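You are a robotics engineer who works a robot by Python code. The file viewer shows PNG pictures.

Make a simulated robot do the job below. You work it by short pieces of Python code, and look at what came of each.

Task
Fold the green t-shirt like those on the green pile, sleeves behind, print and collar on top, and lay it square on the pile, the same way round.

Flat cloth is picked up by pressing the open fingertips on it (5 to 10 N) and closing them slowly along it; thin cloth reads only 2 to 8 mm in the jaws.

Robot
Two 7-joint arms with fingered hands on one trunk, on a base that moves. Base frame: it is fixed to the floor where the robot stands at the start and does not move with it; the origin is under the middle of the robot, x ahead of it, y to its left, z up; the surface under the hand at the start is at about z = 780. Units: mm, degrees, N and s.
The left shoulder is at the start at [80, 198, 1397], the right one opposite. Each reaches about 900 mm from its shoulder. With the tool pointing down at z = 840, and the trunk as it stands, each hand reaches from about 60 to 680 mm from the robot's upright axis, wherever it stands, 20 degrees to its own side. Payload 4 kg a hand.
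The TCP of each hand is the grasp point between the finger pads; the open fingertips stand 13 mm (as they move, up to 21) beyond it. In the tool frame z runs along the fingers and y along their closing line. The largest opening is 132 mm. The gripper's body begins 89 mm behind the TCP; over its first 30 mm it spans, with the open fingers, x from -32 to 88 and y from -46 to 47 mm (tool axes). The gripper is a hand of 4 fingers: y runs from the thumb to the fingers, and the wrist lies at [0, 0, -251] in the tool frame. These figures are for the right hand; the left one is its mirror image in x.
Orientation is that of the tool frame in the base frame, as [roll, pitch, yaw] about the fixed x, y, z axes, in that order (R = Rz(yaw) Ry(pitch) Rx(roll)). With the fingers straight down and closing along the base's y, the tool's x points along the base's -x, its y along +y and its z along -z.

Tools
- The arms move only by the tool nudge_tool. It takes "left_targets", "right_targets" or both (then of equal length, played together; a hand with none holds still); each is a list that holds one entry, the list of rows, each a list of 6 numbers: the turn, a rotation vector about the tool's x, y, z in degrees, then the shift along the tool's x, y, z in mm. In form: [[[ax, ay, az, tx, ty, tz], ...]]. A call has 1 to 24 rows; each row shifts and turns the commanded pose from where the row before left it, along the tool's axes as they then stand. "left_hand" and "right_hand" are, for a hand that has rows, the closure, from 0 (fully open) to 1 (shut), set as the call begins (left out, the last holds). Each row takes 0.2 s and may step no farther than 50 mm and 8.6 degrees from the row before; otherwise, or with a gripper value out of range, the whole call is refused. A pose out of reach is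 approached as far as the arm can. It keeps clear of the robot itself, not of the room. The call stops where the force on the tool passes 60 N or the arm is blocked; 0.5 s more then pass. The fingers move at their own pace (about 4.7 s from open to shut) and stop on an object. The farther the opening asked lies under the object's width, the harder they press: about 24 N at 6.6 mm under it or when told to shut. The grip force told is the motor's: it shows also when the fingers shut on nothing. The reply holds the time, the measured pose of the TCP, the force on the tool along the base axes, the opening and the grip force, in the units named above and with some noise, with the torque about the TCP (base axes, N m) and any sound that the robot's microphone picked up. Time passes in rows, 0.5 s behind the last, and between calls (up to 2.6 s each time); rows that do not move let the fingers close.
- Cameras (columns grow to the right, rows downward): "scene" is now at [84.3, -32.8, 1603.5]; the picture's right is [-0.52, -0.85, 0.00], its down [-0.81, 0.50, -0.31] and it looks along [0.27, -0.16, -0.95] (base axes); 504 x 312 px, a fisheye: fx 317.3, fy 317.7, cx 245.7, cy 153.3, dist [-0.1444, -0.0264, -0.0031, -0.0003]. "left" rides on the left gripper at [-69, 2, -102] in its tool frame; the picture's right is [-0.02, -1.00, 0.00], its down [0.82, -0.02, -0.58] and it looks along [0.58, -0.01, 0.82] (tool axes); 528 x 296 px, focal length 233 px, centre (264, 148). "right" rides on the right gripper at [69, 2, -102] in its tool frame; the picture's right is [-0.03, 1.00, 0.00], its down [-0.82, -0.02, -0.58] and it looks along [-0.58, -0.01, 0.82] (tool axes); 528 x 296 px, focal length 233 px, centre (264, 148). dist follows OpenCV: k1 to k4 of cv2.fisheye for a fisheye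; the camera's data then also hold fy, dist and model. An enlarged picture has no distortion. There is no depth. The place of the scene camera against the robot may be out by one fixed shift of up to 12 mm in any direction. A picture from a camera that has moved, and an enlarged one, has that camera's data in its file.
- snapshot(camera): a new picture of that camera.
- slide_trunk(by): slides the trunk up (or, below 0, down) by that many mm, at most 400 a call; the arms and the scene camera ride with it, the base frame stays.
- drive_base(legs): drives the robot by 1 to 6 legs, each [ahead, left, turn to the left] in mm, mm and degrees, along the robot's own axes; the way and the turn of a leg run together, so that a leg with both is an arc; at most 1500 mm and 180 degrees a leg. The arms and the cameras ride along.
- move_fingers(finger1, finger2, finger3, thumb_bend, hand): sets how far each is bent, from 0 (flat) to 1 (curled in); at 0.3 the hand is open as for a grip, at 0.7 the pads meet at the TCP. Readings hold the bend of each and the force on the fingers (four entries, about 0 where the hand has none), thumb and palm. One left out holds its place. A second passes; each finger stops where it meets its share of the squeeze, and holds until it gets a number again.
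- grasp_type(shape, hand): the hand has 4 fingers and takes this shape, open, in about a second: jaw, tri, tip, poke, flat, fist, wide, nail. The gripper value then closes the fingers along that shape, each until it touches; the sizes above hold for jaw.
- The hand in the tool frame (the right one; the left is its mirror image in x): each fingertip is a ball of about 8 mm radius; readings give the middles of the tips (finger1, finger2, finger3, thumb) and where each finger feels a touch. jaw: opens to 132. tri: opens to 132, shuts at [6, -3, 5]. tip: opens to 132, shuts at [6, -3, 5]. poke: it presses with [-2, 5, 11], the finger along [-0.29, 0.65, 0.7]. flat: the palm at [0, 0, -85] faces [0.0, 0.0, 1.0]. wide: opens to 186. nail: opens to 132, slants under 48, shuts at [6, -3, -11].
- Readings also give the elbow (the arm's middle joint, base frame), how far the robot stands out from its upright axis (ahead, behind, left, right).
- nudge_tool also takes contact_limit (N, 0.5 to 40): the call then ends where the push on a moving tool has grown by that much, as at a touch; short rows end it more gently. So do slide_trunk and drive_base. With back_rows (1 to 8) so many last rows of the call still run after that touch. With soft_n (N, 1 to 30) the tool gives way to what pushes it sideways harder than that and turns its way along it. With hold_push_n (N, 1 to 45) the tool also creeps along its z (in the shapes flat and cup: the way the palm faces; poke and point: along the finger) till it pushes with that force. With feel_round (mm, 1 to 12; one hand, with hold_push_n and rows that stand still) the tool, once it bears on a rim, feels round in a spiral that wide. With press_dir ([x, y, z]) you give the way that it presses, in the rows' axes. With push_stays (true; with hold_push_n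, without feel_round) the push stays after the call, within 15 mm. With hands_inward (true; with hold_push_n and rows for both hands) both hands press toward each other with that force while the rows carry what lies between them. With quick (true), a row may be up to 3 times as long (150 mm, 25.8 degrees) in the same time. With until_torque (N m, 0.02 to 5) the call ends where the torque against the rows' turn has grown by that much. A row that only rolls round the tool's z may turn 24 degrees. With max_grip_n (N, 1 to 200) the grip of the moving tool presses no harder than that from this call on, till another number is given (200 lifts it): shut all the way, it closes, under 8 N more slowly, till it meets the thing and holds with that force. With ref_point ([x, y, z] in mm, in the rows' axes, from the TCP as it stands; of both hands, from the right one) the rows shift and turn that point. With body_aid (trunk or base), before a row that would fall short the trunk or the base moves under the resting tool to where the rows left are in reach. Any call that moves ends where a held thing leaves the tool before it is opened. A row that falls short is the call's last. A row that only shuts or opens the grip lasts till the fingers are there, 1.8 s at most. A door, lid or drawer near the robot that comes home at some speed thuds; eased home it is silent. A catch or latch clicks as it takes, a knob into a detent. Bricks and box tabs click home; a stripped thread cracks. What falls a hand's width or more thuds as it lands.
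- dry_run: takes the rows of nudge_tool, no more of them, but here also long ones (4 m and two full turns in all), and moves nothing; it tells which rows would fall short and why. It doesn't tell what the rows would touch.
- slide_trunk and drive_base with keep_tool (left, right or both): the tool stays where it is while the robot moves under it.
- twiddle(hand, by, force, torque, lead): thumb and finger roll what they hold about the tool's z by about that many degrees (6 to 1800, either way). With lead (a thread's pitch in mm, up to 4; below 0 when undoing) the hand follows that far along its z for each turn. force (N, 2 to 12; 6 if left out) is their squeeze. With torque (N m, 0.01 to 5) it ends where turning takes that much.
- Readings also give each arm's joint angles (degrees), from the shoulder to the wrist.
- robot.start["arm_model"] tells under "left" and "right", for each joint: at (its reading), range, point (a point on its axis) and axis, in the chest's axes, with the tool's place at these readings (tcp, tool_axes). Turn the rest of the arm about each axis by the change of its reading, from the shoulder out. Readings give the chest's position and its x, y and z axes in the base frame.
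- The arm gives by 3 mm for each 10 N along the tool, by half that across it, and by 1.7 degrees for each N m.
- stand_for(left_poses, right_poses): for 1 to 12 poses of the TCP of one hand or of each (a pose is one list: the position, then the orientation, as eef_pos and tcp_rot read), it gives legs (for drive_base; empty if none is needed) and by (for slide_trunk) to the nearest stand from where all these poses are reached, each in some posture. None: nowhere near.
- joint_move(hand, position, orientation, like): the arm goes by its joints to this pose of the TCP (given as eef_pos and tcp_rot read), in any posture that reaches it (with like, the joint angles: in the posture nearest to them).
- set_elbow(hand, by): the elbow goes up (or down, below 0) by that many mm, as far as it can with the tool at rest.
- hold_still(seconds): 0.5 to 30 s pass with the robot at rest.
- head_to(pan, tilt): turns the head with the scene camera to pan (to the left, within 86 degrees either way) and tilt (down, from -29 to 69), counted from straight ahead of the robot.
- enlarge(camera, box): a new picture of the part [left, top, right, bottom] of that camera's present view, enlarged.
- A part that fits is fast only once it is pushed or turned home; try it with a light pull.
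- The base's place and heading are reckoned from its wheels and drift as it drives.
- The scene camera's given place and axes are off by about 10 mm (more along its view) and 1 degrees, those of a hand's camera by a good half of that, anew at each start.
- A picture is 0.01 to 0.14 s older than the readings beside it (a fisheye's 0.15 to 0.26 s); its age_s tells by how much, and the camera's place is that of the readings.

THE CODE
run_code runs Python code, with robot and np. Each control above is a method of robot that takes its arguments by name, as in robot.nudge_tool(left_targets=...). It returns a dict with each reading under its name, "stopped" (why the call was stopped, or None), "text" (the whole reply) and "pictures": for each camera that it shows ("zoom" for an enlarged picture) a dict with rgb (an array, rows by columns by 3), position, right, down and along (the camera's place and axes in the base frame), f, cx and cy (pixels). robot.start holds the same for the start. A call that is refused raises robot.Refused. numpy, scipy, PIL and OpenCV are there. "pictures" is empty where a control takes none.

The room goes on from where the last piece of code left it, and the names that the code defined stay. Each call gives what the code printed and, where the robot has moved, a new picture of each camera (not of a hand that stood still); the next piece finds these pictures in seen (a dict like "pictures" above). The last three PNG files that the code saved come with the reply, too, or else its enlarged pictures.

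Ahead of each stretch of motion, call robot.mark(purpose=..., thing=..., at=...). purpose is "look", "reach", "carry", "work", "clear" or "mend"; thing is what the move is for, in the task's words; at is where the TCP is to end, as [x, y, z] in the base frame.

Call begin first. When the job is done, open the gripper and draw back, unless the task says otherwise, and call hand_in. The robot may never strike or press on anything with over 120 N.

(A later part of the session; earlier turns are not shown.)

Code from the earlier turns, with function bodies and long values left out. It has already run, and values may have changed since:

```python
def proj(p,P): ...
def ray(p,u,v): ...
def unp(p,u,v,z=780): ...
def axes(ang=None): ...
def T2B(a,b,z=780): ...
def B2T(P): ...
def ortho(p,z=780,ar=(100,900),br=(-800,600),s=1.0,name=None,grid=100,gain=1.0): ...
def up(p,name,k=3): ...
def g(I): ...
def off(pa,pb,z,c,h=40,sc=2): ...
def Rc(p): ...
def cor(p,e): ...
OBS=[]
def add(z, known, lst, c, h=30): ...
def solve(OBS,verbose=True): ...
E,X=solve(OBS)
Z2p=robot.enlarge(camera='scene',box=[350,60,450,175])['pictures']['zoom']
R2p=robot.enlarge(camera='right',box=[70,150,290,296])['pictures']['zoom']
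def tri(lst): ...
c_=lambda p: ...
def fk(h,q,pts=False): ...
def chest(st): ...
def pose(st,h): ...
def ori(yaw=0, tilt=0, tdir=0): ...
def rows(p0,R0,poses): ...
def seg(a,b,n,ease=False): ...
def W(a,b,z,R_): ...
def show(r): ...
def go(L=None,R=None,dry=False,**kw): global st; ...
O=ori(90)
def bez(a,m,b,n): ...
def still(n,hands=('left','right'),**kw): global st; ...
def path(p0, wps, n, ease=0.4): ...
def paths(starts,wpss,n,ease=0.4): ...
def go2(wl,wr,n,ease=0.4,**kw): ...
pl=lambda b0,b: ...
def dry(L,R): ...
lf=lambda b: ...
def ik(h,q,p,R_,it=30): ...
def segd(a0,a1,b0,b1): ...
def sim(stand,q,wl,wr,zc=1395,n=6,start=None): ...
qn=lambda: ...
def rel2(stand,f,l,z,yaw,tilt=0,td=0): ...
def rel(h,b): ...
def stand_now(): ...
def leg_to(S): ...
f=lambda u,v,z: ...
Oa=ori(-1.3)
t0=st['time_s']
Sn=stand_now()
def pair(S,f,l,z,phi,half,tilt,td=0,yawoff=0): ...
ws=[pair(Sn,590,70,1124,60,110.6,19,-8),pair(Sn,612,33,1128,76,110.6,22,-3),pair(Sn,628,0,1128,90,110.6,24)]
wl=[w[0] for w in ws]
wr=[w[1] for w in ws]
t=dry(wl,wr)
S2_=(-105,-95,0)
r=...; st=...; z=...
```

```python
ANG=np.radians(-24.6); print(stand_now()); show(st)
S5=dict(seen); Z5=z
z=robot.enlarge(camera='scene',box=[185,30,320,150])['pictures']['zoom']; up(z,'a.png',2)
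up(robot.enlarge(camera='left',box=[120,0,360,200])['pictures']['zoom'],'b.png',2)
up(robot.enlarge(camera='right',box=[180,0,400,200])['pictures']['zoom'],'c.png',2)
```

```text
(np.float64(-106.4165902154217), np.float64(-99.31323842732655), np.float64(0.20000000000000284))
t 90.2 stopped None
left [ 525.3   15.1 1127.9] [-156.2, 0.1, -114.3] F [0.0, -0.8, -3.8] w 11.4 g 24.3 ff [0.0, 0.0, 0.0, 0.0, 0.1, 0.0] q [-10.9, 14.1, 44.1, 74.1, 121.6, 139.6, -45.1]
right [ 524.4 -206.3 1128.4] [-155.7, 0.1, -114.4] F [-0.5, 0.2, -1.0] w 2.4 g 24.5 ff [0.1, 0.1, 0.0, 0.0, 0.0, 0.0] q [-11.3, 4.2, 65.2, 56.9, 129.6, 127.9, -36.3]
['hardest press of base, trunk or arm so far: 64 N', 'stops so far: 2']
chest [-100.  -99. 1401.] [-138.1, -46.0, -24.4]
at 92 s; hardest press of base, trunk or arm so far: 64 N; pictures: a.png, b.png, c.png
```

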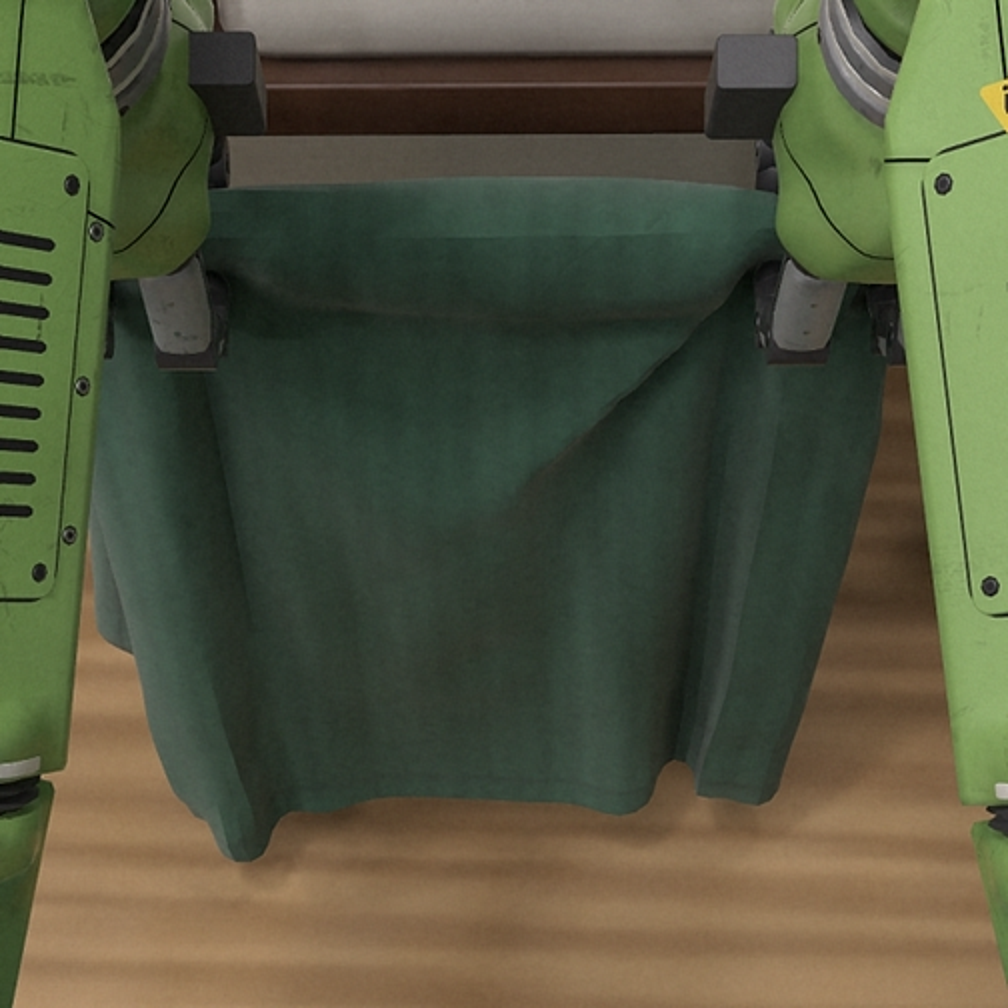

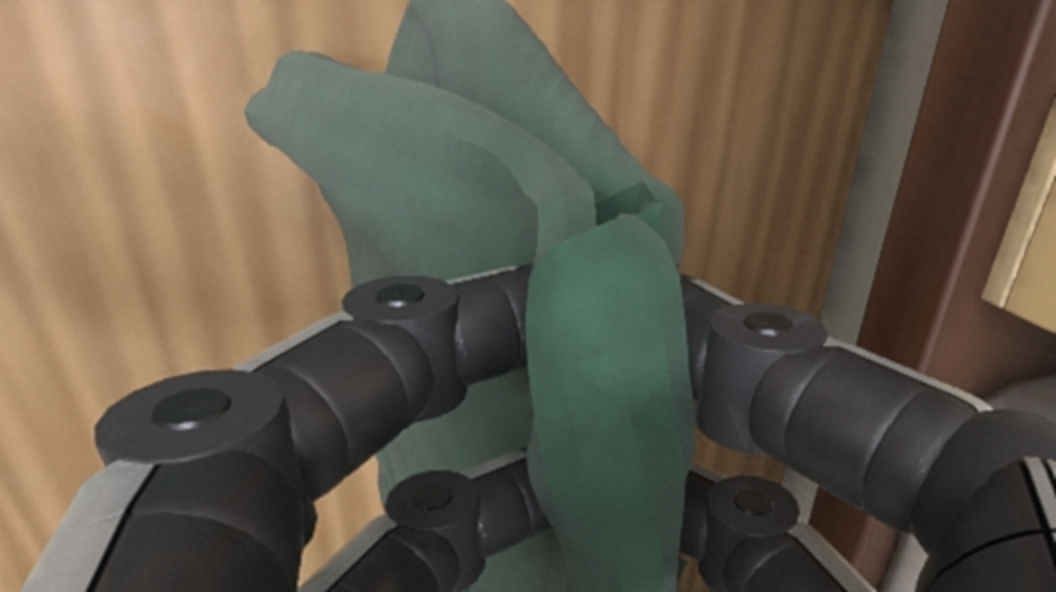

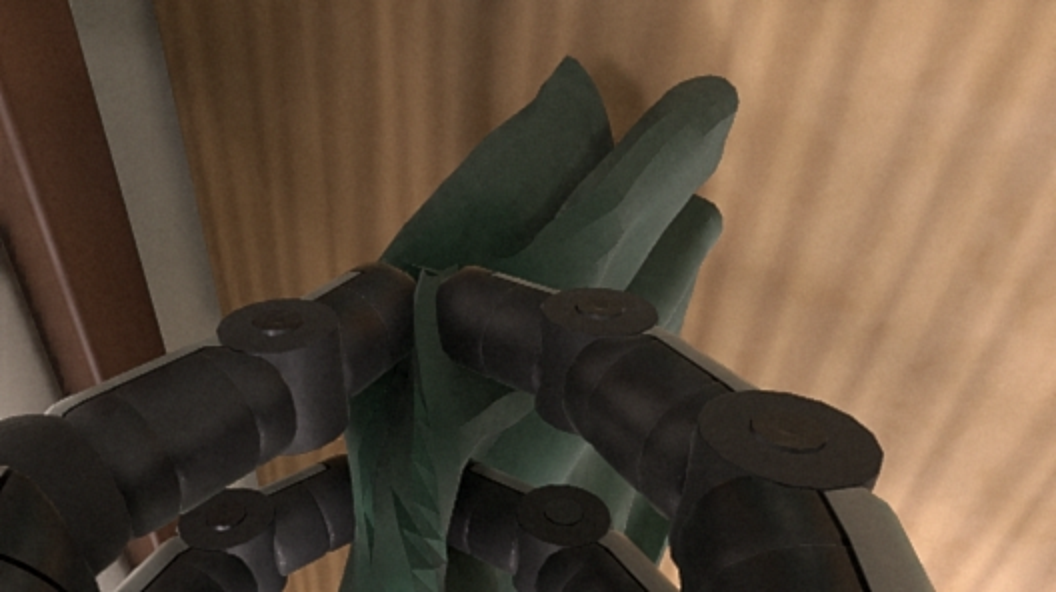

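```python
pl=lambda b:[W(503,b,1106,ori(90,23)),W(445,b,1056,ori(90,20)),W(325,b,940,ori(90,10)),W(228,b,845,ori(90,2)),W(192,b,816,ori(90,0))]
wl,wr=pl(17.5),pl(-208.5)
sim(stand_now(),qn(),wl,wr,zc=1401);t=dry(wl,wr);print(t)
if 'every row' in t:
    robot.mark(purpose='work',thing='green t-shirt',at=T2B(192,17,816).round().tolist())
    r=go2(wl,wr,24,ease=0.4)
    z=robot.enlarge(camera='scene',box=[150,90,350,270])['pictures']['zoom']; up(z,'a.png',2)
    ortho(c_(z),z=795,ar=(100,620),br=(-350,150),s=2,name='c.png',grid=50)
```

```text
L [-11, 10, 43, 77, 123, 138, -44] 0 [405, 18, 1337] | R [-11, 0, 65, 59, 130, 127, -36] 0 [405, -209, 1337] | gap 226
L [-12, -2, 44, 86, 123, 139, -43] 0 [359, 18, 1292] | R [-12, -13, 66, 68, 131, 127, -34] 0 [359, -209, 1292] | gap 226
L [-15, -19, 36, 98, 128, 133, -35] 0 [281, 18, 1187] | R [-16, -32, 59, 81, 135, 122, -27] 0 [281, -209, 1188] | gap 226
L [-18, -27, 24, 101, 138, 121, -23] 0 [219, 18, 1096] | R [-19, -40, 49, 84, 143, 112, -17] 0 [219, -209, 1096] | gap 226
L [-21, -29, 21, 102, 142, 115, -18] 0 [192, 18, 1067] | R [-21, -42, 45, 86, 146, 108, -13] 0 [192, -209, 1067] | gap 226
every row is in reach
t 98.1 stopped None
left [191.4  18.  815.7] [-179.8, -0.3, -114.7] F [-1.3, 1.8, 1.1] w 11.1 g 23.8 ff [0.1, 0.0, 0.1, 0.0, 0.1, 0.0] q [-20.6, -30.3, 20.8, 102.9, 142.6, 114.0, -17.3]
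right [ 192.3 -207.5  815.9] [-180.0, -0.1, -114.9] F [0.9, 1.4, 1.7] w 2.7 g 23.8 ff [0.1, 0.0, 0.1, 0.0, 0.1, 0.0] q [-22.1, -41.6, 43.2, 87.4, 145.3, 108.1, -12.0]
["left joints allow a turn about the tool's z of: [160.0, -190.0]", "right joints allow a turn about the tool's z of: [180.0, -160.0]", 'hardest press of base, trunk or arm so far: 64 N', 'stops so far: 2']
chest [-104.  -98. 1401.] [-138.1, -46.0, -24.4]
at 98 s; hardest press of base, trunk or arm so far: 64 N; pictures: scene, right, left, a.png, c.png
```

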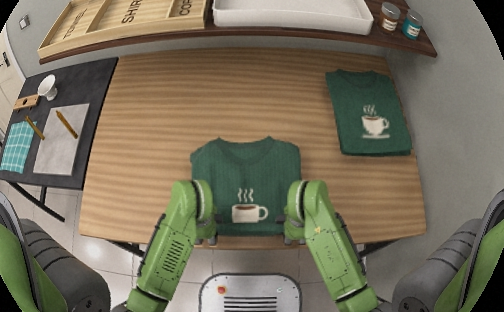

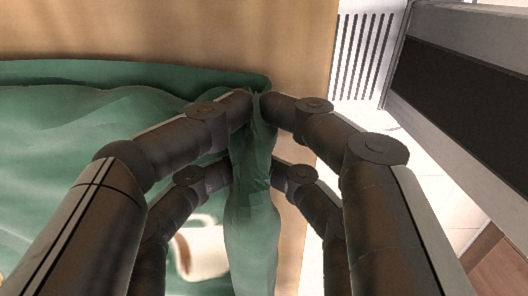

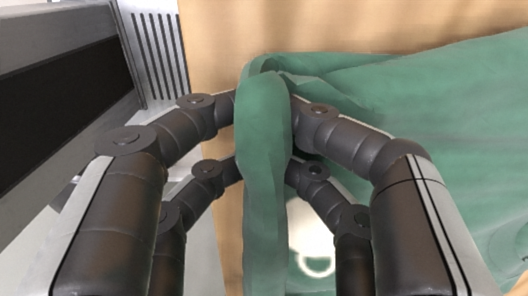

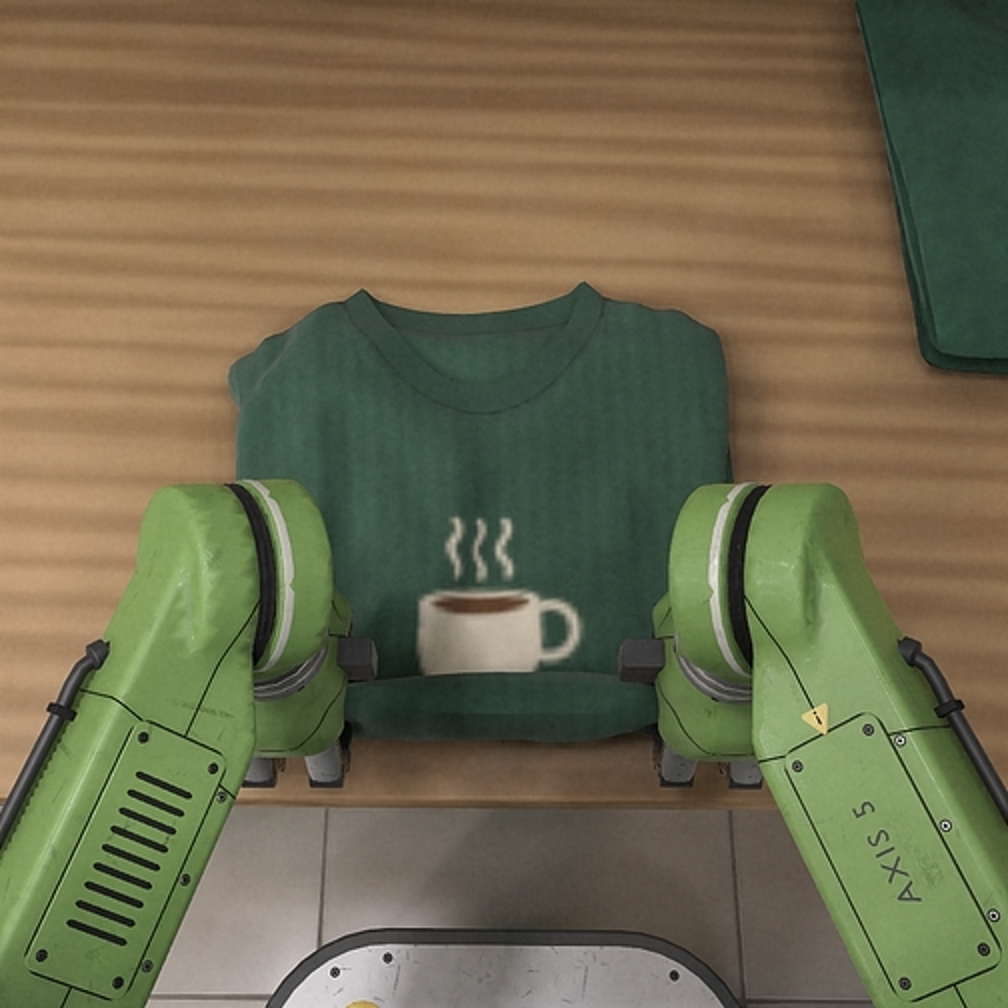

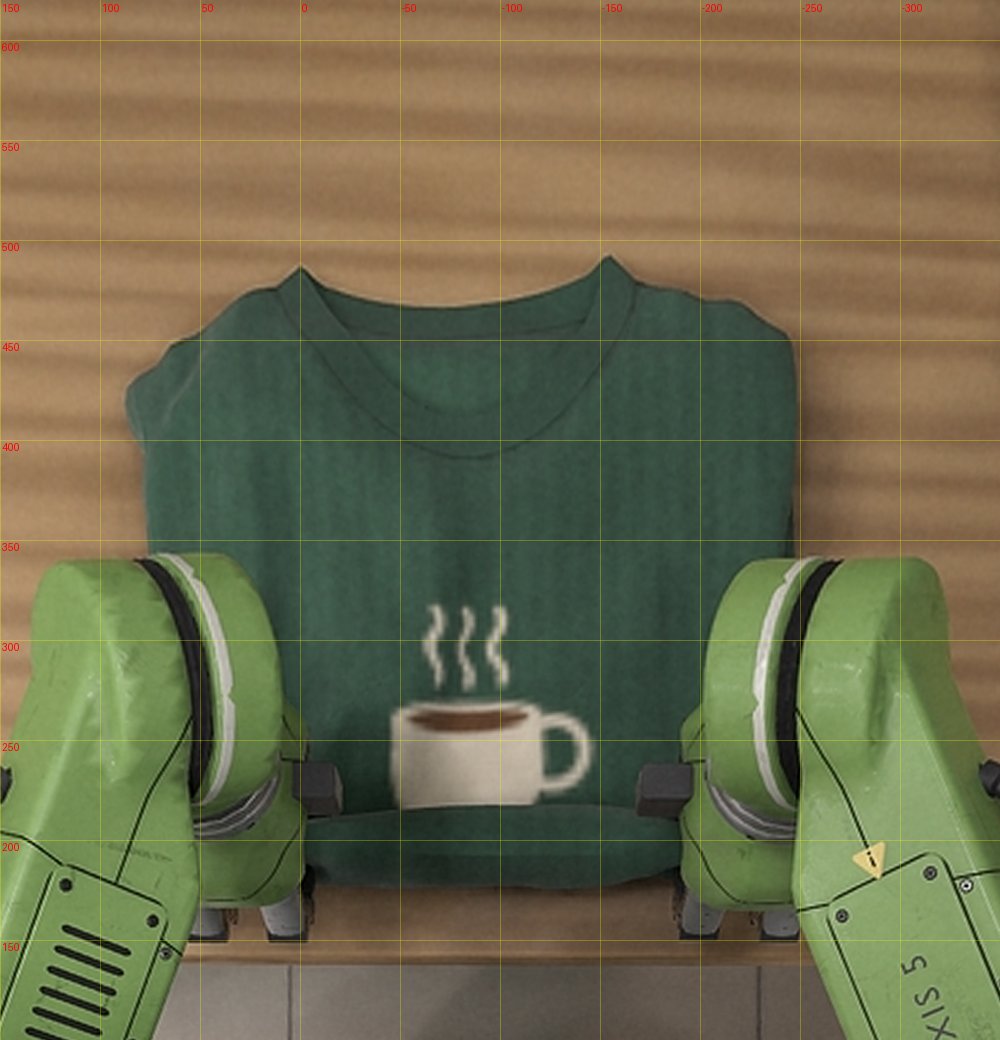

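```python
def rel(h,b):
    a=pose(st,h); m=W(174,b,819,O)
    return seg(a,m,9)+[W(174,b,832,O),W(178,b,856,O),W(190,b,880,O),W(205,b,892,O)]
O=ori(90)
L,Rr=rel('left',18),rel('right',-207.5)
t=dry(L[8:],Rr[8:]);print(t)
if 'every row' in t:
    robot.mark(purpose='clear',thing='green t-shirt',at=T2B(205,18,892).round().tolist())
    r=go(L,Rr,left_hand=0.5,right_hand=0.5)
    z=robot.enlarge(camera='scene',box=[150,90,350,270])['pictures']['zoom']; up(z,'a.png',2)
    ortho(c_(z),z=800,ar=(100,620),br=(-350,150),s=2,name='c.png',grid=50)
```

```text
every row is in reach
t 101.3 stopped None
left [206.   17.6 892.1] [179.8, 0.1, -114.6] F [-0.5, 0.5, -1.5] w 65.4 g 0.0 ff [0.1, 0.0, 0.0, 0.1, 0.0, 0.0] q [-19.8, -33.4, 33.2, 106.4, 129.3, 135.3, -31.0]
right [ 205.4 -208.   891.8] [-180.0, 0.0, -114.4] F [-1.2, 1.0, 0.6] w 66.3 g 0.0 ff [0.0, 0.0, 0.0, 0.0, 0.0, 0.0] q [-20.8, -46.4, 54.8, 91.9, 136.3, 124.7, -22.9]
["left joints allow a turn about the tool's z of: [150.0, -210.0]", "right joints allow a turn about the tool's z of: [200.0, -160.0]", 'hardest press of base, trunk or arm so far: 64 N', 'stops so far: 2']
chest [-104.  -98. 1401.] [-138.0, -46.0, -24.4]
at 101 s; hardest press of base, trunk or arm so far: 64 N; pictures: scene, right, left, a.png, c.png
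```

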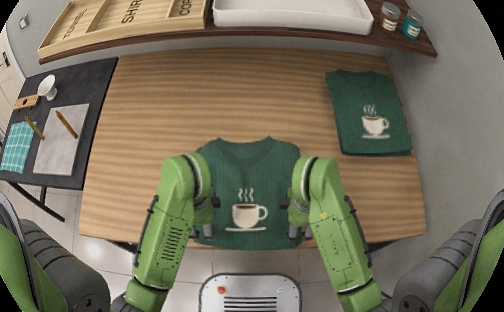

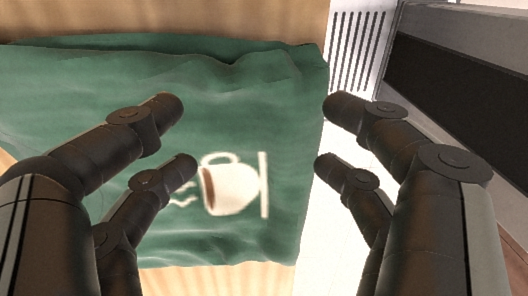

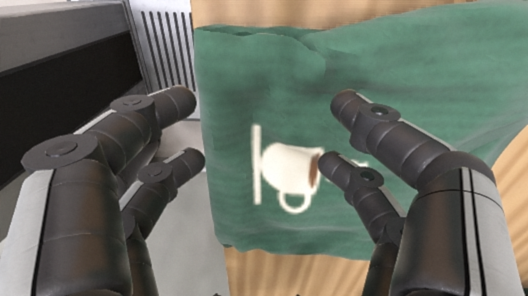

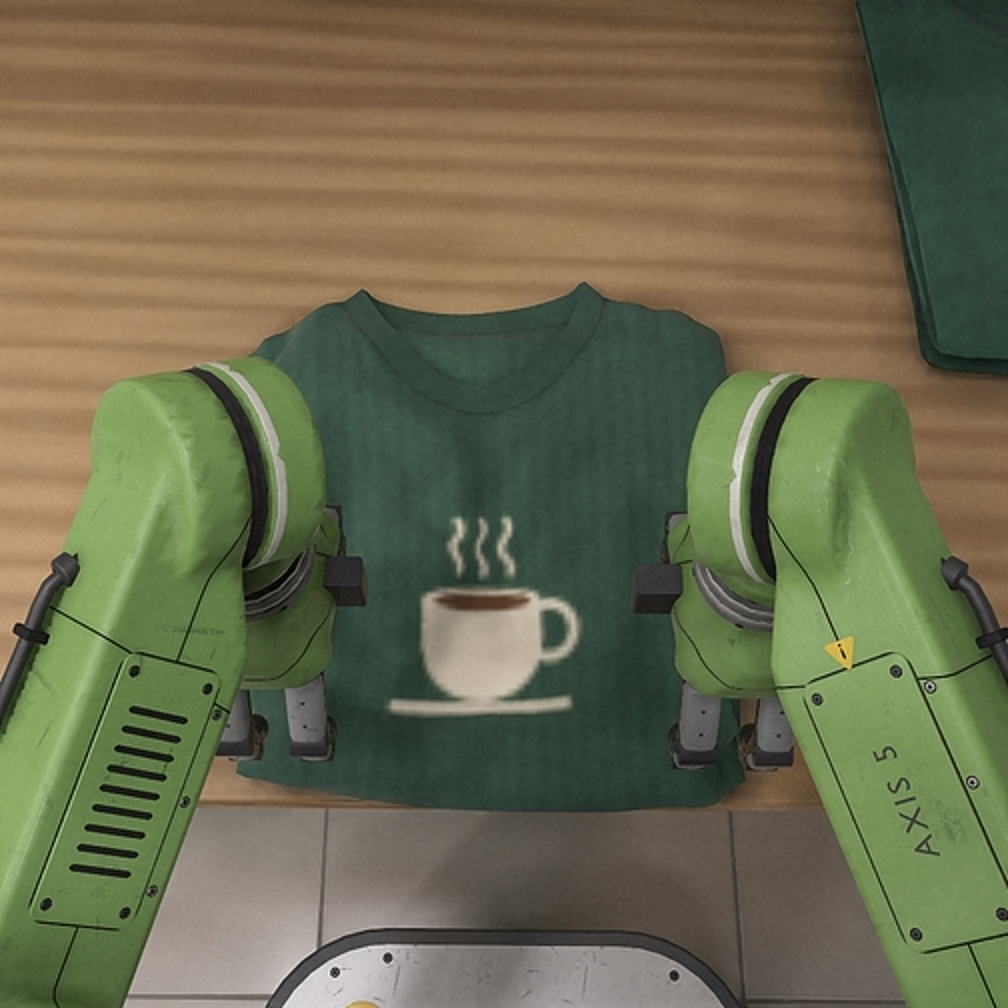

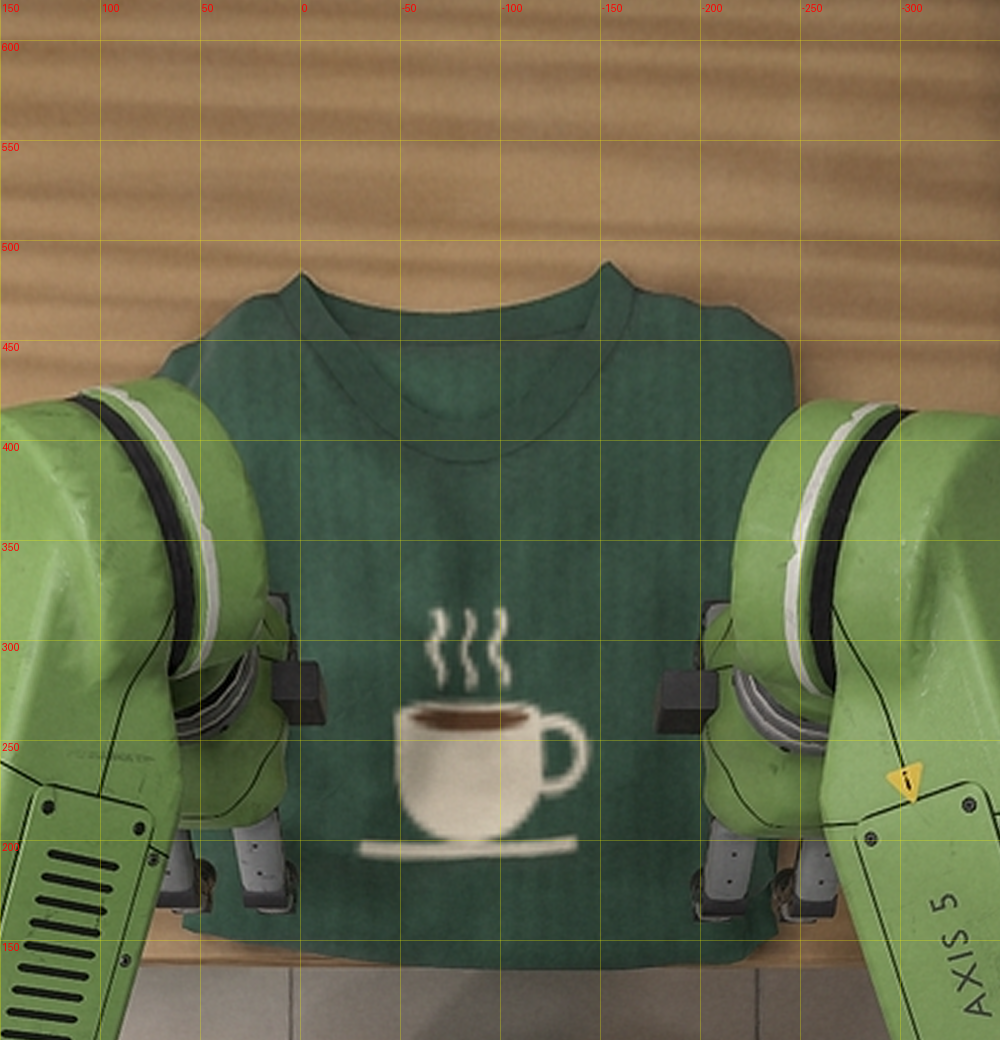

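```python
S6=dict(seen); Z6=z
Z6p=robot.enlarge(camera='scene',box=[310,50,440,250])['pictures']['zoom']
ortho(c_(Z6p),z=815,ar=(380,900),br=(-750,-300),s=2,name='a.png',grid=50)
ortho(cor(S6['left'],E['l']),z=805,ar=(100,520),br=(-300,130),s=2,name='b.png',grid=50)
ortho(cor(S6['right'],E['r']),z=805,ar=(100,520),br=(-300,130),s=2,name='c.png',grid=50)
Sn=stand_now(); SF=(0,-300,-16)
U=lambda t,y=0:ori(y,t,y); V=lambda t,y=0:ori(180+y,t,y)
q=sim(Sn,qn(),[W(417,16,925,U(0))],[W(417,-195,925,V(0))],zc=1401,n=15)
q=sim(Sn,q,[W(417,-16,800,U(0)),W(390,-16,950,U(12)),W(365,-16,1090,U(22))],[W(417,-168,800,V(0)),W(390,-168,950,V(12)),W(365,-168,1090,V(22))],zc=1320)
print()
pp=[(440,1090,20),(530,985,34),(585,925,41),(660,870,42),(722,840,42)]
q=sim(SF,q,[W(a,-428,z_,U(t,2)) for a,z_,t in pp],[W(a,-580,z_,V(t,2)) for a,z_,t in pp],zc=1320)
```

```text
L [-11, 2, 43, 59, 133, 130, -127] 0 [417, 16, 1177] | R [-13, -4, 60, 42, 139, 121, -119] 0 [417, -195, 1177] | gap 211
L [-15, 6, 34, 57, 139, 120, -117] 0 [417, -16, 1051] | R [-16, 1, 51, 40, 143, 112, -111] 0 [417, -168, 1051] | gap 152
L [-18, -14, 61, 75, 121, 142, -130] 0 [338, -16, 1196] | R [-19, -23, 79, 58, 129, 130, -119] 0 [338, -168, 1196] | gap 152
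L [-21, -28, 90, 75, 104, 157, -142] 0 [270, -16, 1323] | R [-23, -29, 92, 72, 106, 154, -137] 0 [271, -168, 1323] | gap 152

L [-37, -18, 92, 56, 90, 161, -117] 5 [354, -431, 1322] | R [-4, -25, 92, 67, 120, 155, -167] 0 [354, -583, 1326] | gap 150
L [-33, -6, 50, 79, 111, 123, -91] 0 [390, -433, 1193] | R [-5, -10, 49, 85, 151, 112, -137] 0 [390, -585, 1193] | gap 150
L [-30, -1, 36, 77, 120, 99, -76] 0 [420, -434, 1115] | R [-5, 11, 7, 99, 161, 92, -129] 0 [420, -585, 1115] | gap 149
L [-24, 12, 24, 63, 128, 81, -68] 0 [492, -433, 1057] | R [-10, 28, -8, 84, 161, 75, -118] 23 [494, -564, 1068] | gap 129
L [-20, 28, 14, 47, 133, 66, -61] 0 [554, -434, 1027] | R [-12, 40, -8, 59, 161, 59, -108] 38 [553, -547, 1038] | gap 114
at 101 s; hardest press of base, trunk or arm so far: 64 N; pictures: a.png, b.png, c.png
```

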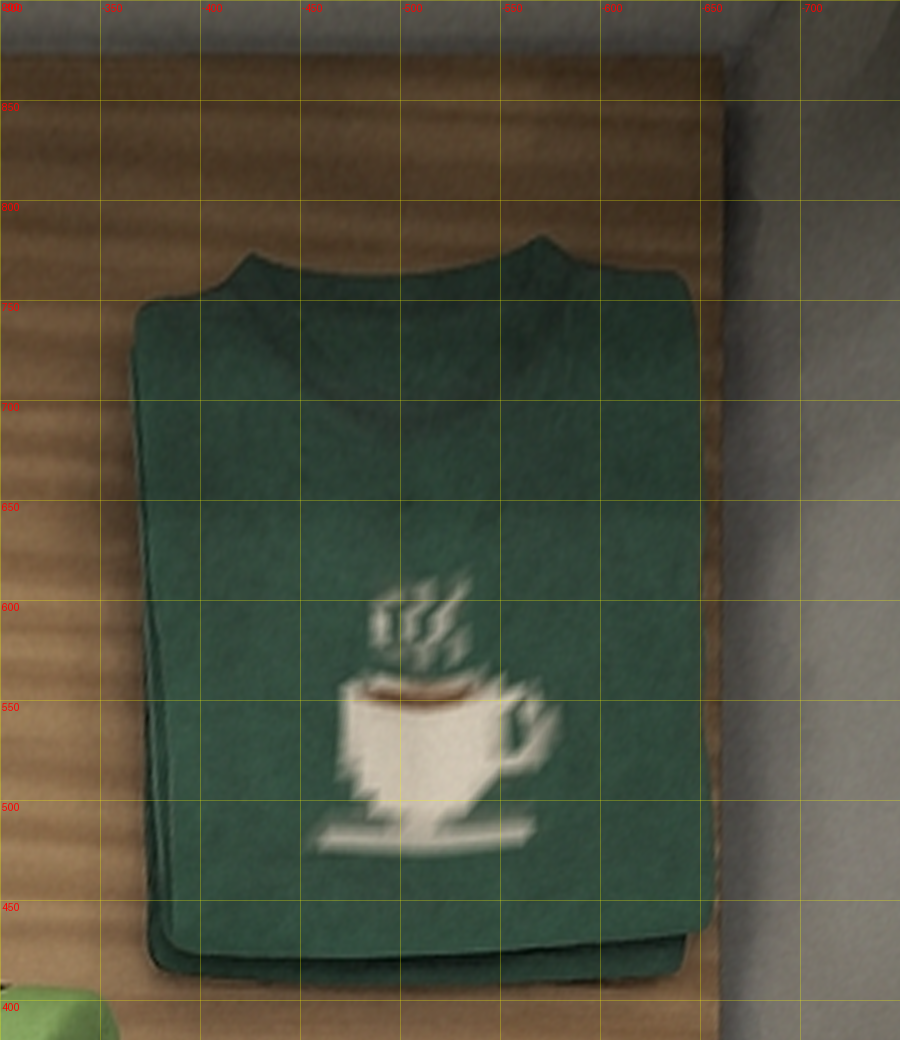

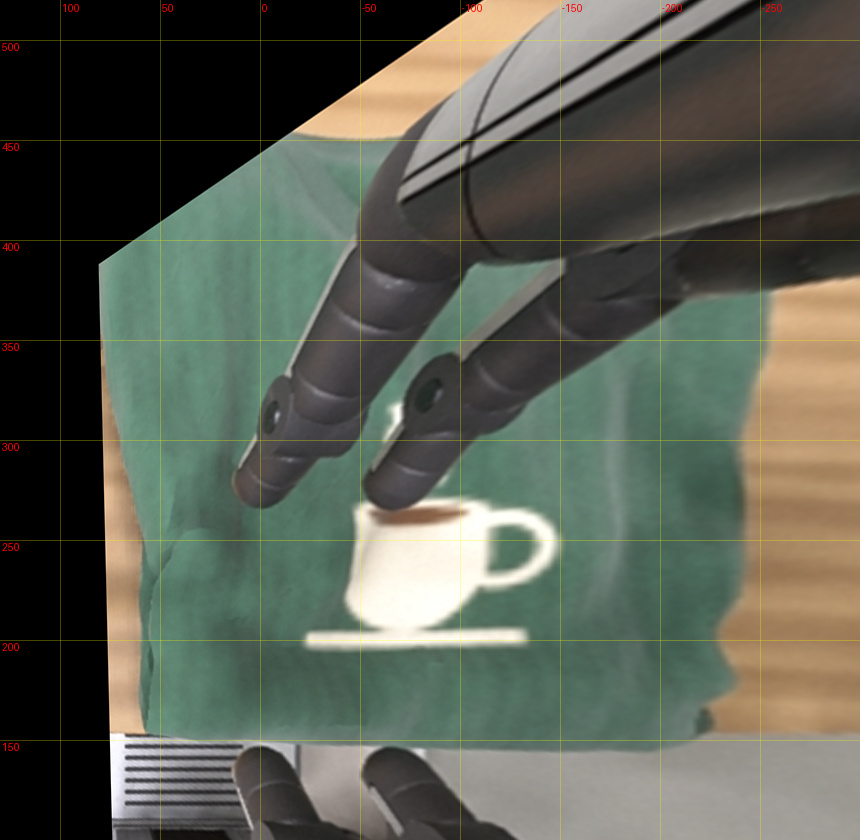

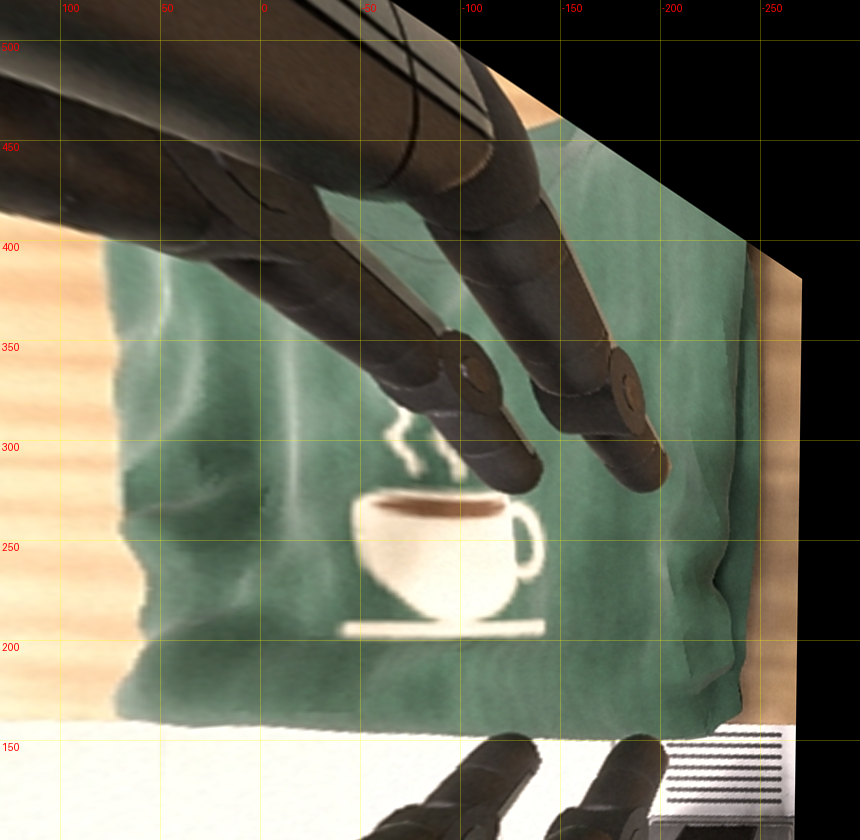

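```python
E0=dict(E)
def uvo(cam,p,a,b,z): return (cam,p,proj(cor(p,E0[cam]),T2B(a,b,z)))
OB2=list(OBS)
OB2.append((None,[uvo('l',S6['left'],200,-23,805),uvo('r',S6['right'],205,-41,805),uvo('s',Z6,195.5,-30,800)],T2B(200,-30,798)))
OB2.append((None,[uvo('l',S6['left'],202,-132,805),uvo('r',S6['right'],206,-141,805),uvo('s',Z6,198,-137,800)],T2B(200,-137,798)))
OB2.append((None,[uvo('l',S6['left'],268,-48,805),uvo('r',S6['right'],273,-48,805),uvo('s',Z6,266,-48,800)],T2B(268,-48,803)))
for a,b in [((78,842),(1310,103)),((27,594),(1317,462)),((176,292),(1042,821)),((414,270),(690,843)),((362,588),(777,515))]:
    o=[('s',Z2p,np.array(a)/2),('r',R2p,np.array(b)/3)]; OB2.append((None,o,tri([(cor(p,E0[c]),*uv) for c,p,uv in o])[0]))
E,X=solve(OB2); print(B2T(X[-8:]).round())
ortho(c_(Z6),z=800,ar=(100,620),br=(-350,150),s=2,name='c.png',grid=50)
yl,yr=-5,-15
Sn=stand_now(); SF=(0,-305,-15)
q=sim(Sn,qn(),[W(420,16,850,U(0,yl))],[W(420,-195,850,V(0,yr))],zc=1401,n=15)
q=sim(Sn,q,[W(417,-16,800,U(0,yl)),W(390,-16,950,U(10,yl)),W(365,-16,1090,U(18,yl))],[W(417,-168,800,V(0,yr)),W(390,-168,950,V(10,yr)),W(365,-168,1090,V(18,yr))],zc=1401)
print()
pp=[(440,1090,18),(500,1050,27),(560,1008,38)]
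q=sim(SF,q,[W(a,-435,z_,U(t,yl+2)) for a,z_,t in pp],[W(a,-587,z_,V(t,yr+2)) for a,z_,t in pp],zc=1401)
pp=[(560,923,38),(650,875,40),(715,840,40)]
q=sim(SF,q,[W(a,-432,z_,U(t,yl+2)) for a,z_,t in pp]+[W(715,-405,838,U(40,yl+2))],[W(a,-584,z_,V(t,yr+2)) for a,z_,t in pp]+[W(712,-608,838,V(40,yr+2))],zc=1316)
```

```text
cost 10.12027215290472 
 [ -0.76  -0.79  -0.06  -5.91   2.12 -12.33   5.85  -5.63   4.11] 
 [ 0.02  0.23 -0.47  5.19 -0.82  6.83] 
 [ 0.03  0.04 -0.01  0.55  0.97  1.29]
[[ 200.  -29.  795.]
 [ 202. -136.  799.]
 [ 267.  -47.  804.]
 [ 434. -291.  784.]
 [ 590. -297.  781.]
 [ 787. -420.  802.]
 [ 798. -567.  801.]
 [ 565. -463.  812.]]
L [-11, 8, 29, 57, 142, 114, -122] 0 [420, 16, 1101] | R [-12, 3, 44, 42, 146, 108, -97] 0 [420, -195, 1101] | gap 211
L [-15, 13, 20, 51, 148, 102, -112] 0 [417, -16, 1051] | R [-16, 9, 34, 38, 151, 97, -88] 0 [417, -168, 1052] | gap 152
L [-17, -10, 44, 77, 132, 128, -125] 0 [347, -12, 1197] | R [-20, -17, 63, 59, 133, 120, -97] 0 [348, -157, 1198] | gap 145
L [-19, -23, 70, 84, 114, 149, -140] 0 [288, -9, 1329] | R [-25, -31, 87, 66, 115, 139, -108] 0 [290, -148, 1329] | gap 139

L [-37, -13, 67, 75, 99, 155, -116] 0 [362, -431, 1329] | R [-6, -33, 89, 67, 131, 132, -135] 0 [364, -570, 1329] | gap 137
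L [-34, -5, 45, 85, 112, 132, -101] 0 [386, -429, 1274] | R [-8, -24, 72, 70, 141, 111, -121] 0 [389, -561, 1274] | gap 131
L [-31, -1, 31, 85, 122, 104, -84] 0 [406, -427, 1206] | R [-9, -17, 58, 69, 150, 85, -107] 0 [409, -552, 1206] | gap 125
L [-31, -1, 31, 86, 122, 104, -85] 0 [406, -424, 1121] | R [-10, -17, 58, 69, 150, 85, -107] 0 [409, -549, 1121] | gap 125
L [-24, 13, 20, 70, 132, 84, -77] 0 [489, -424, 1068] | R [-11, 5, 43, 50, 154, 68, -98] 0 [493, -548, 1068] | gap 124
L [-19, 28, 11, 54, 138, 69, -71] 0 [554, -424, 1033] | R [-12, 28, 25, 33, 157, 54, -91] 0 [558, -548, 1033] | gap 124
L [-17, 24, 12, 58, 140, 69, -75] 0 [554, -397, 1031] | R [-9, 27, 25, 33, 160, 53, -94] 0 [555, -572, 1031] | gap 174
at 101 s; hardest press of base, trunk or arm so far: 64 N; pictures: c.png
```

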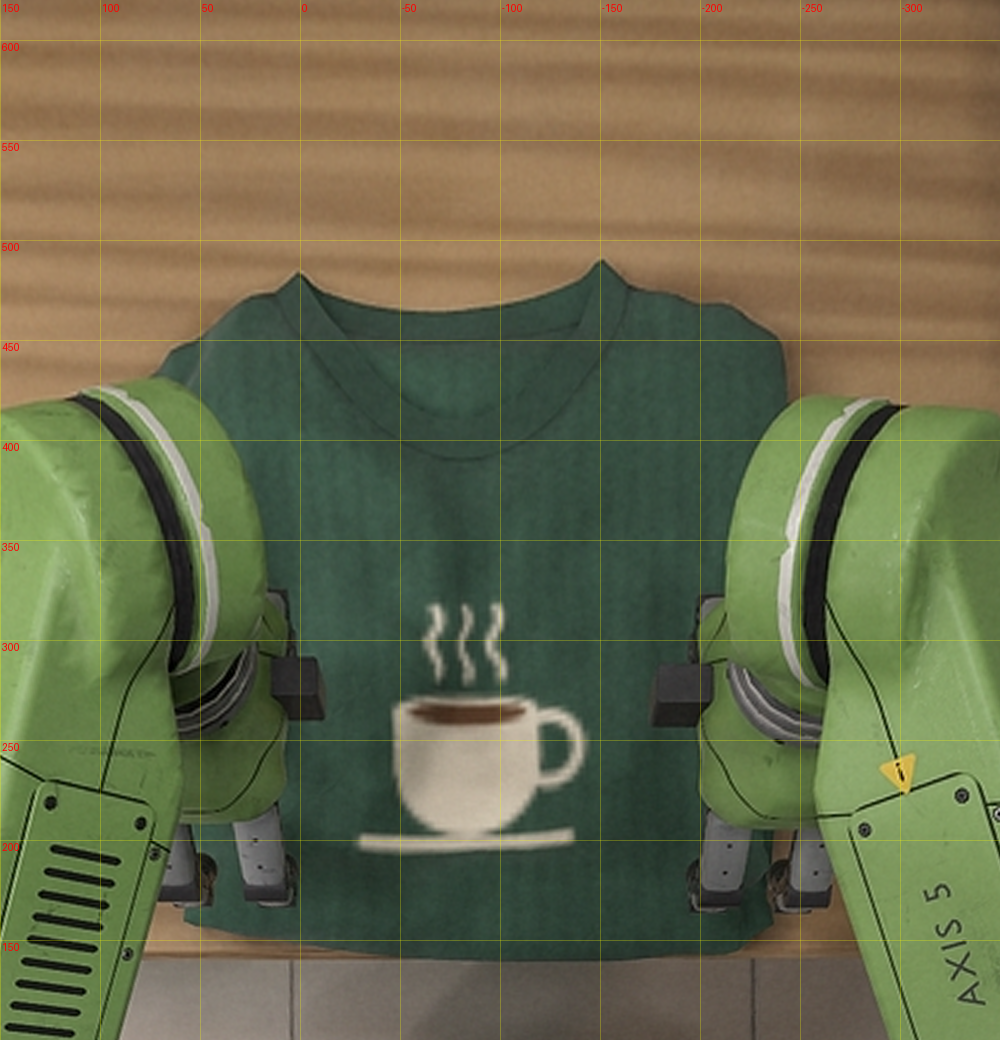

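```python
yl,yr=-8,-15
wl=[W(310,16,892,ori(45)),W(395,13,868,U(0,yl+3)),W(412,12,838,U(0,yl))]
wr=[W(310,-202,892,ori(125)),W(395,-192,868,V(0,yr-3)),W(413,-190,838,V(0,yr))]
t=dry(wl,wr);print(t)
if 'every row' in t:
    robot.mark(purpose='reach',thing='folded green t-shirt',at=T2B(412,12,838).round().tolist())
    r=go2(wl,wr,17,ease=0.3,left_hand=0.48,right_hand=0.55)
    print(r['left_fingertips'],r['right_fingertips'])
    up(robot.enlarge(camera='left',box=[60,0,468,230])['pictures']['zoom'],'a.png',2)
    up(robot.enlarge(camera='right',box=[60,0,468,230])['pictures']['zoom'],'b.png',2)
```

```text
every row is in reach
t 105.4 stopped None
left [411.4  12.7 837.8] [179.9, 0.0, 147.6] F [-0.3, 2.5, -2.2] w 68.1 g 0.0 ff [0.0, 0.0, 0.0, 0.0, 0.1, 0.0] q [-11.5, 5.0, 28.4, 58.6, 143.2, 112.3, -123.2]
right [ 412.5 -188.8  837.7] [-179.9, 0.1, -39.5] F [-1.4, 0.0, -0.2] w 59.4 g 0.0 ff [0.0, 0.0, 0.0, 0.0, 0.0, 0.1] q [-13.5, 0.4, 44.4, 42.5, 146.7, 105.6, -94.8]
["left joints allow a turn about the tool's z of: [50.0, -290.0]", "right joints allow a turn about the tool's z of: [270.0, -80.0]", 'hardest press of base, trunk or arm so far: 64 N', 'stops so far: 2']
chest [-102.  -98. 1403.] [-138.1, -46.0, -24.4]
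[[-17.8, 42.3, 4.4], [18.2, 42.1, 5.3], [18.2, -42.2, 5.1], [-17.8, -42.1, 4.8]] [[17.9, 36.1, 4.7], [-18.4, 37.4, 5.7], [-18.2, -37.8, 5.3], [17.5, -38.1, 5.0]]
at 105 s; hardest press of base, trunk or arm so far: 64 N; pictures: scene, right, left, a.png, b.png
```

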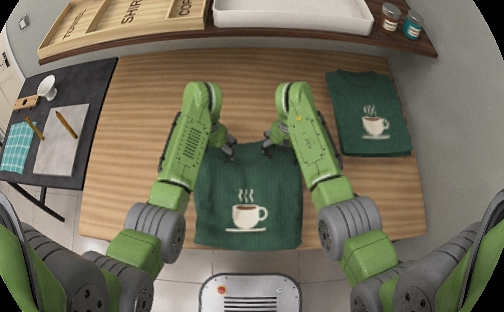

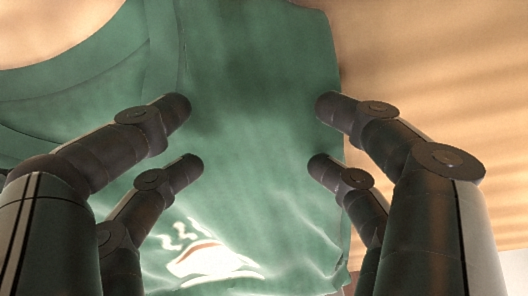

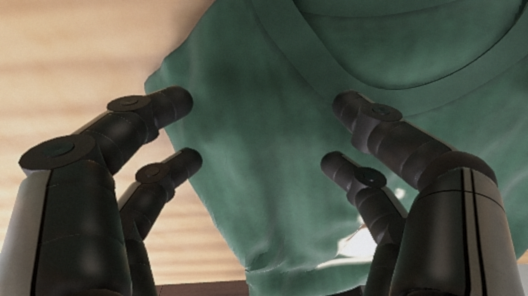

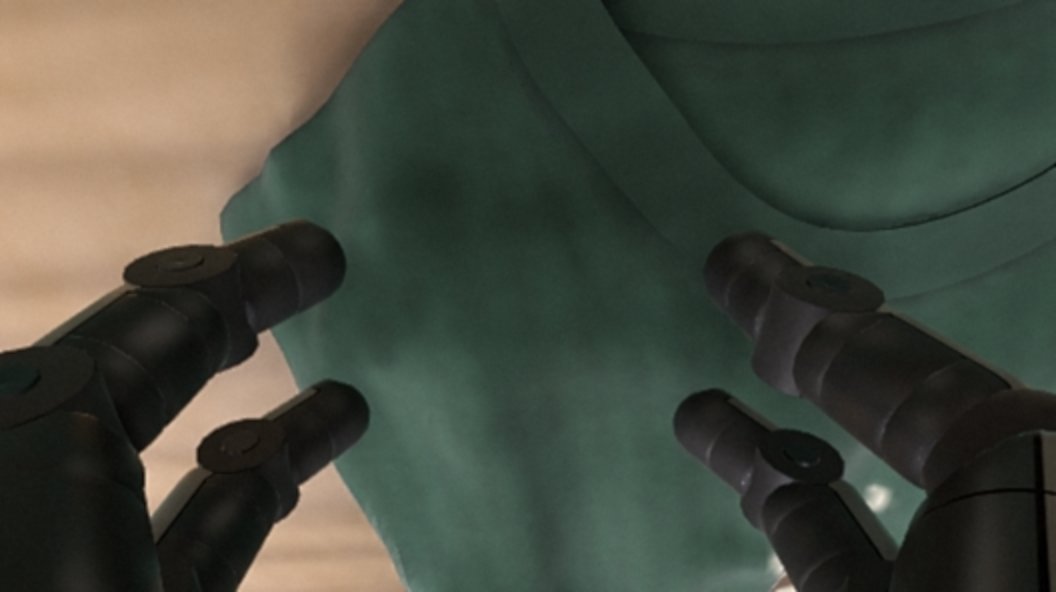

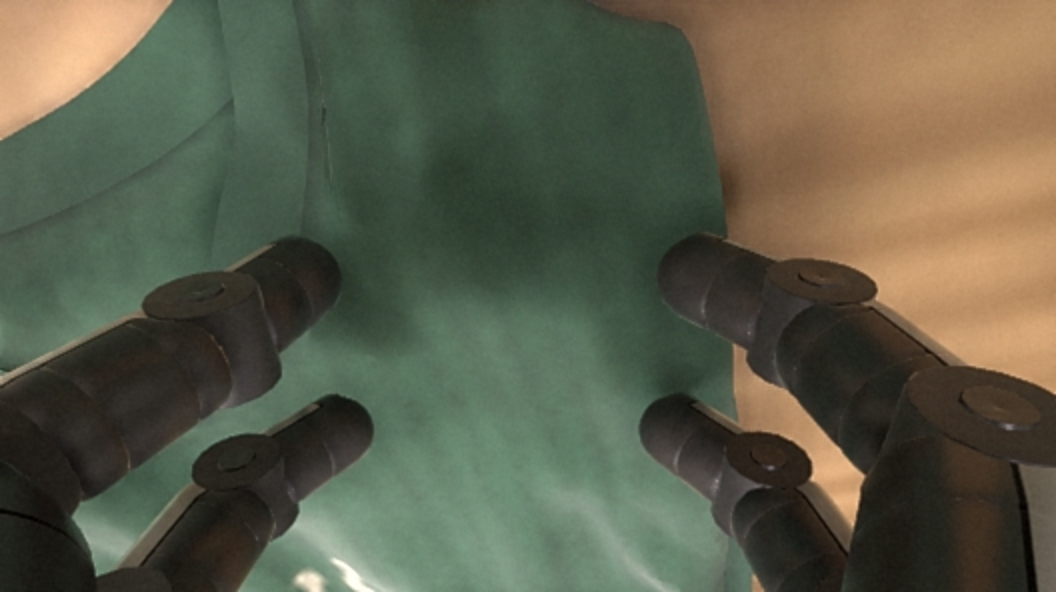

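```python
robot.mark(purpose='reach',thing='folded green t-shirt',at=T2B(412,12,799).round().tolist())
r=go2([W(412,12,808,U(0,yl))],[W(415,-186,810,V(0,yr))],4,ease=0.8)
r=still(8,hold_push_n=8)
```

```text
t 106.7 stopped None
left [413.1  11.6 808.2] [179.9, -0.1, 147.6] F [-3.1, 1.5, -1.5] w 68.1 g 0.0 ff [0.0, 0.1, 0.0, 0.1, 0.0, 0.0] q [-11.7, 8.0, 23.8, 55.4, 146.7, 105.3, -119.6]
right [ 415.6 -186.2  810.4] [-180.0, 0.2, -39.6] F [-1.4, 0.8, 0.1] w 59.4 g 0.0 ff [0.1, 0.0, 0.0, 0.1, 0.1, 0.1] q [-13.8, 4.2, 38.7, 39.9, 149.4, 99.7, -91.7]
["left joints allow a turn about the tool's z of: [50.0, -290.0]", "right joints allow a turn about the tool's z of: [260.0, -80.0]", 'hardest press of base, trunk or arm so far: 64 N', 'stops so far: 2']
chest [-102.  -98. 1403.] [-138.1, -46.0, -24.4]
t 108.9 stopped None
left [413.7  11.4 799.1] [180.0, -0.1, 147.2] F [-2.2, 2.3, 8.5] w 68.4 g 0.1 ff [0.0, 0.1, 0.0, 0.0, 0.0, 0.1] q [-11.6, 9.7, 21.9, 53.4, 147.9, 102.8, -118.9]
right [ 415.7 -185.9  800.6] [179.9, 0.1, -39.5] F [0.1, 0.9, 8.3] w 59.1 g 0.1 ff [0.0, 0.1, 0.1, 0.0, 0.0, 0.0] q [-13.8, 6.2, 36.2, 38.5, 150.3, 97.3, -90.6]
["left joints allow a turn about the tool's z of: [50.0, -290.0]", "right joints allow a turn about the tool's z of: [260.0, -80.0]", 'hardest press of base, trunk or arm so far: 64 N', 'stops so far: 2']
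chest [-104.  -98. 1403.] [-138.1, -46.0, -24.4]
at 109 s; hardest press of base, trunk or arm so far: 64 N; pictures: scene, right, left
```

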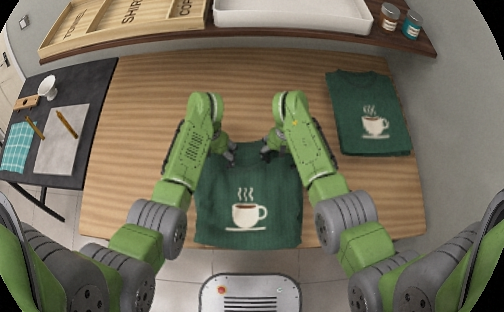

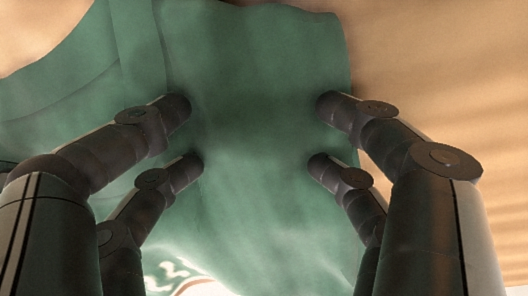

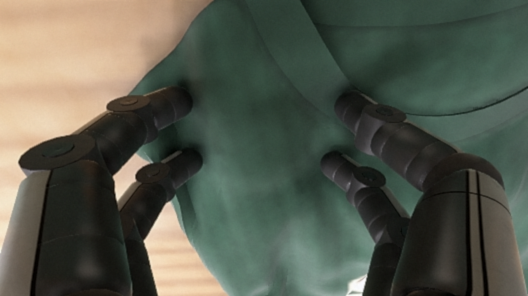

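```python
robot.mark(purpose='work',thing='folded green t-shirt',at=T2B(409,-18,799).round().tolist())
Lr=[[0,0,0,0,-3.1,0]]*10+[[0]*6]*4; Rr_=[[0,0,0,0,-2.9,0]]*9+[[0]*6]*5
t0=st['time_s']
r=robot.nudge_tool(left_targets=[Lr],right_targets=[Rr_],left_hand=1,right_hand=1); st=r; show(r); print('dt',r['time_s']-t0)
print(r['left_fingertips'],r['right_fingertips'])
up(robot.enlarge(camera='left',box=[130,0,400,200])['pictures']['zoom'],'a.png',2)
up(robot.enlarge(camera='right',box=[130,0,400,200])['pictures']['zoom'],'b.png',2)
up(robot.enlarge(camera='scene',box=[170,110,330,260])['pictures']['zoom'],'c.png',2)
```

```text
t 112.2 stopped None
left [410.4 -20.4 798.6] [180.0, 0.0, 147.2] F [-1.2, -0.8, 4.5] w 12.9 g 24.2 ff [0.1, 0.0, 0.0, 0.0, 0.0, 0.0] q [-15.6, 10.6, 21.3, 53.0, 148.2, 102.3, -114.6]
right [ 423.6 -160.5  800. ] [179.9, -0.3, -39.6] F [0.2, 2.8, 5.9] w 9.6 g 23.7 ff [0.1, 0.0, 0.0, 0.0, 0.0, 0.1] q [-16.8, 10.1, 33.4, 36.5, 150.9, 95.6, -86.9]
["left joints allow a turn about the tool's z of: [60.0, -280.0]", "right joints allow a turn about the tool's z of: [260.0, -90.0]", 'hardest press of base, trunk or arm so far: 64 N', 'stops so far: 2']
chest [-103.  -99. 1402.] [-138.1, -46.0, -24.4]
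dt 3.299999999999997
[[-17.4, 13.8, 3.3], [18.7, 19.7, 2.6], [17.7, -7.6, 2.5], [-17.7, -8.8, 4.3]] [[18.3, 18.6, 4.3], [-17.7, 21.7, 3.3], [-18.7, -5.0, 4.4], [18.1, -5.5, 4.6]]
at 115 s; hardest press of base, trunk or arm so far: 64 N; pictures: scene, right, left, a.png, b.png, c.png
```

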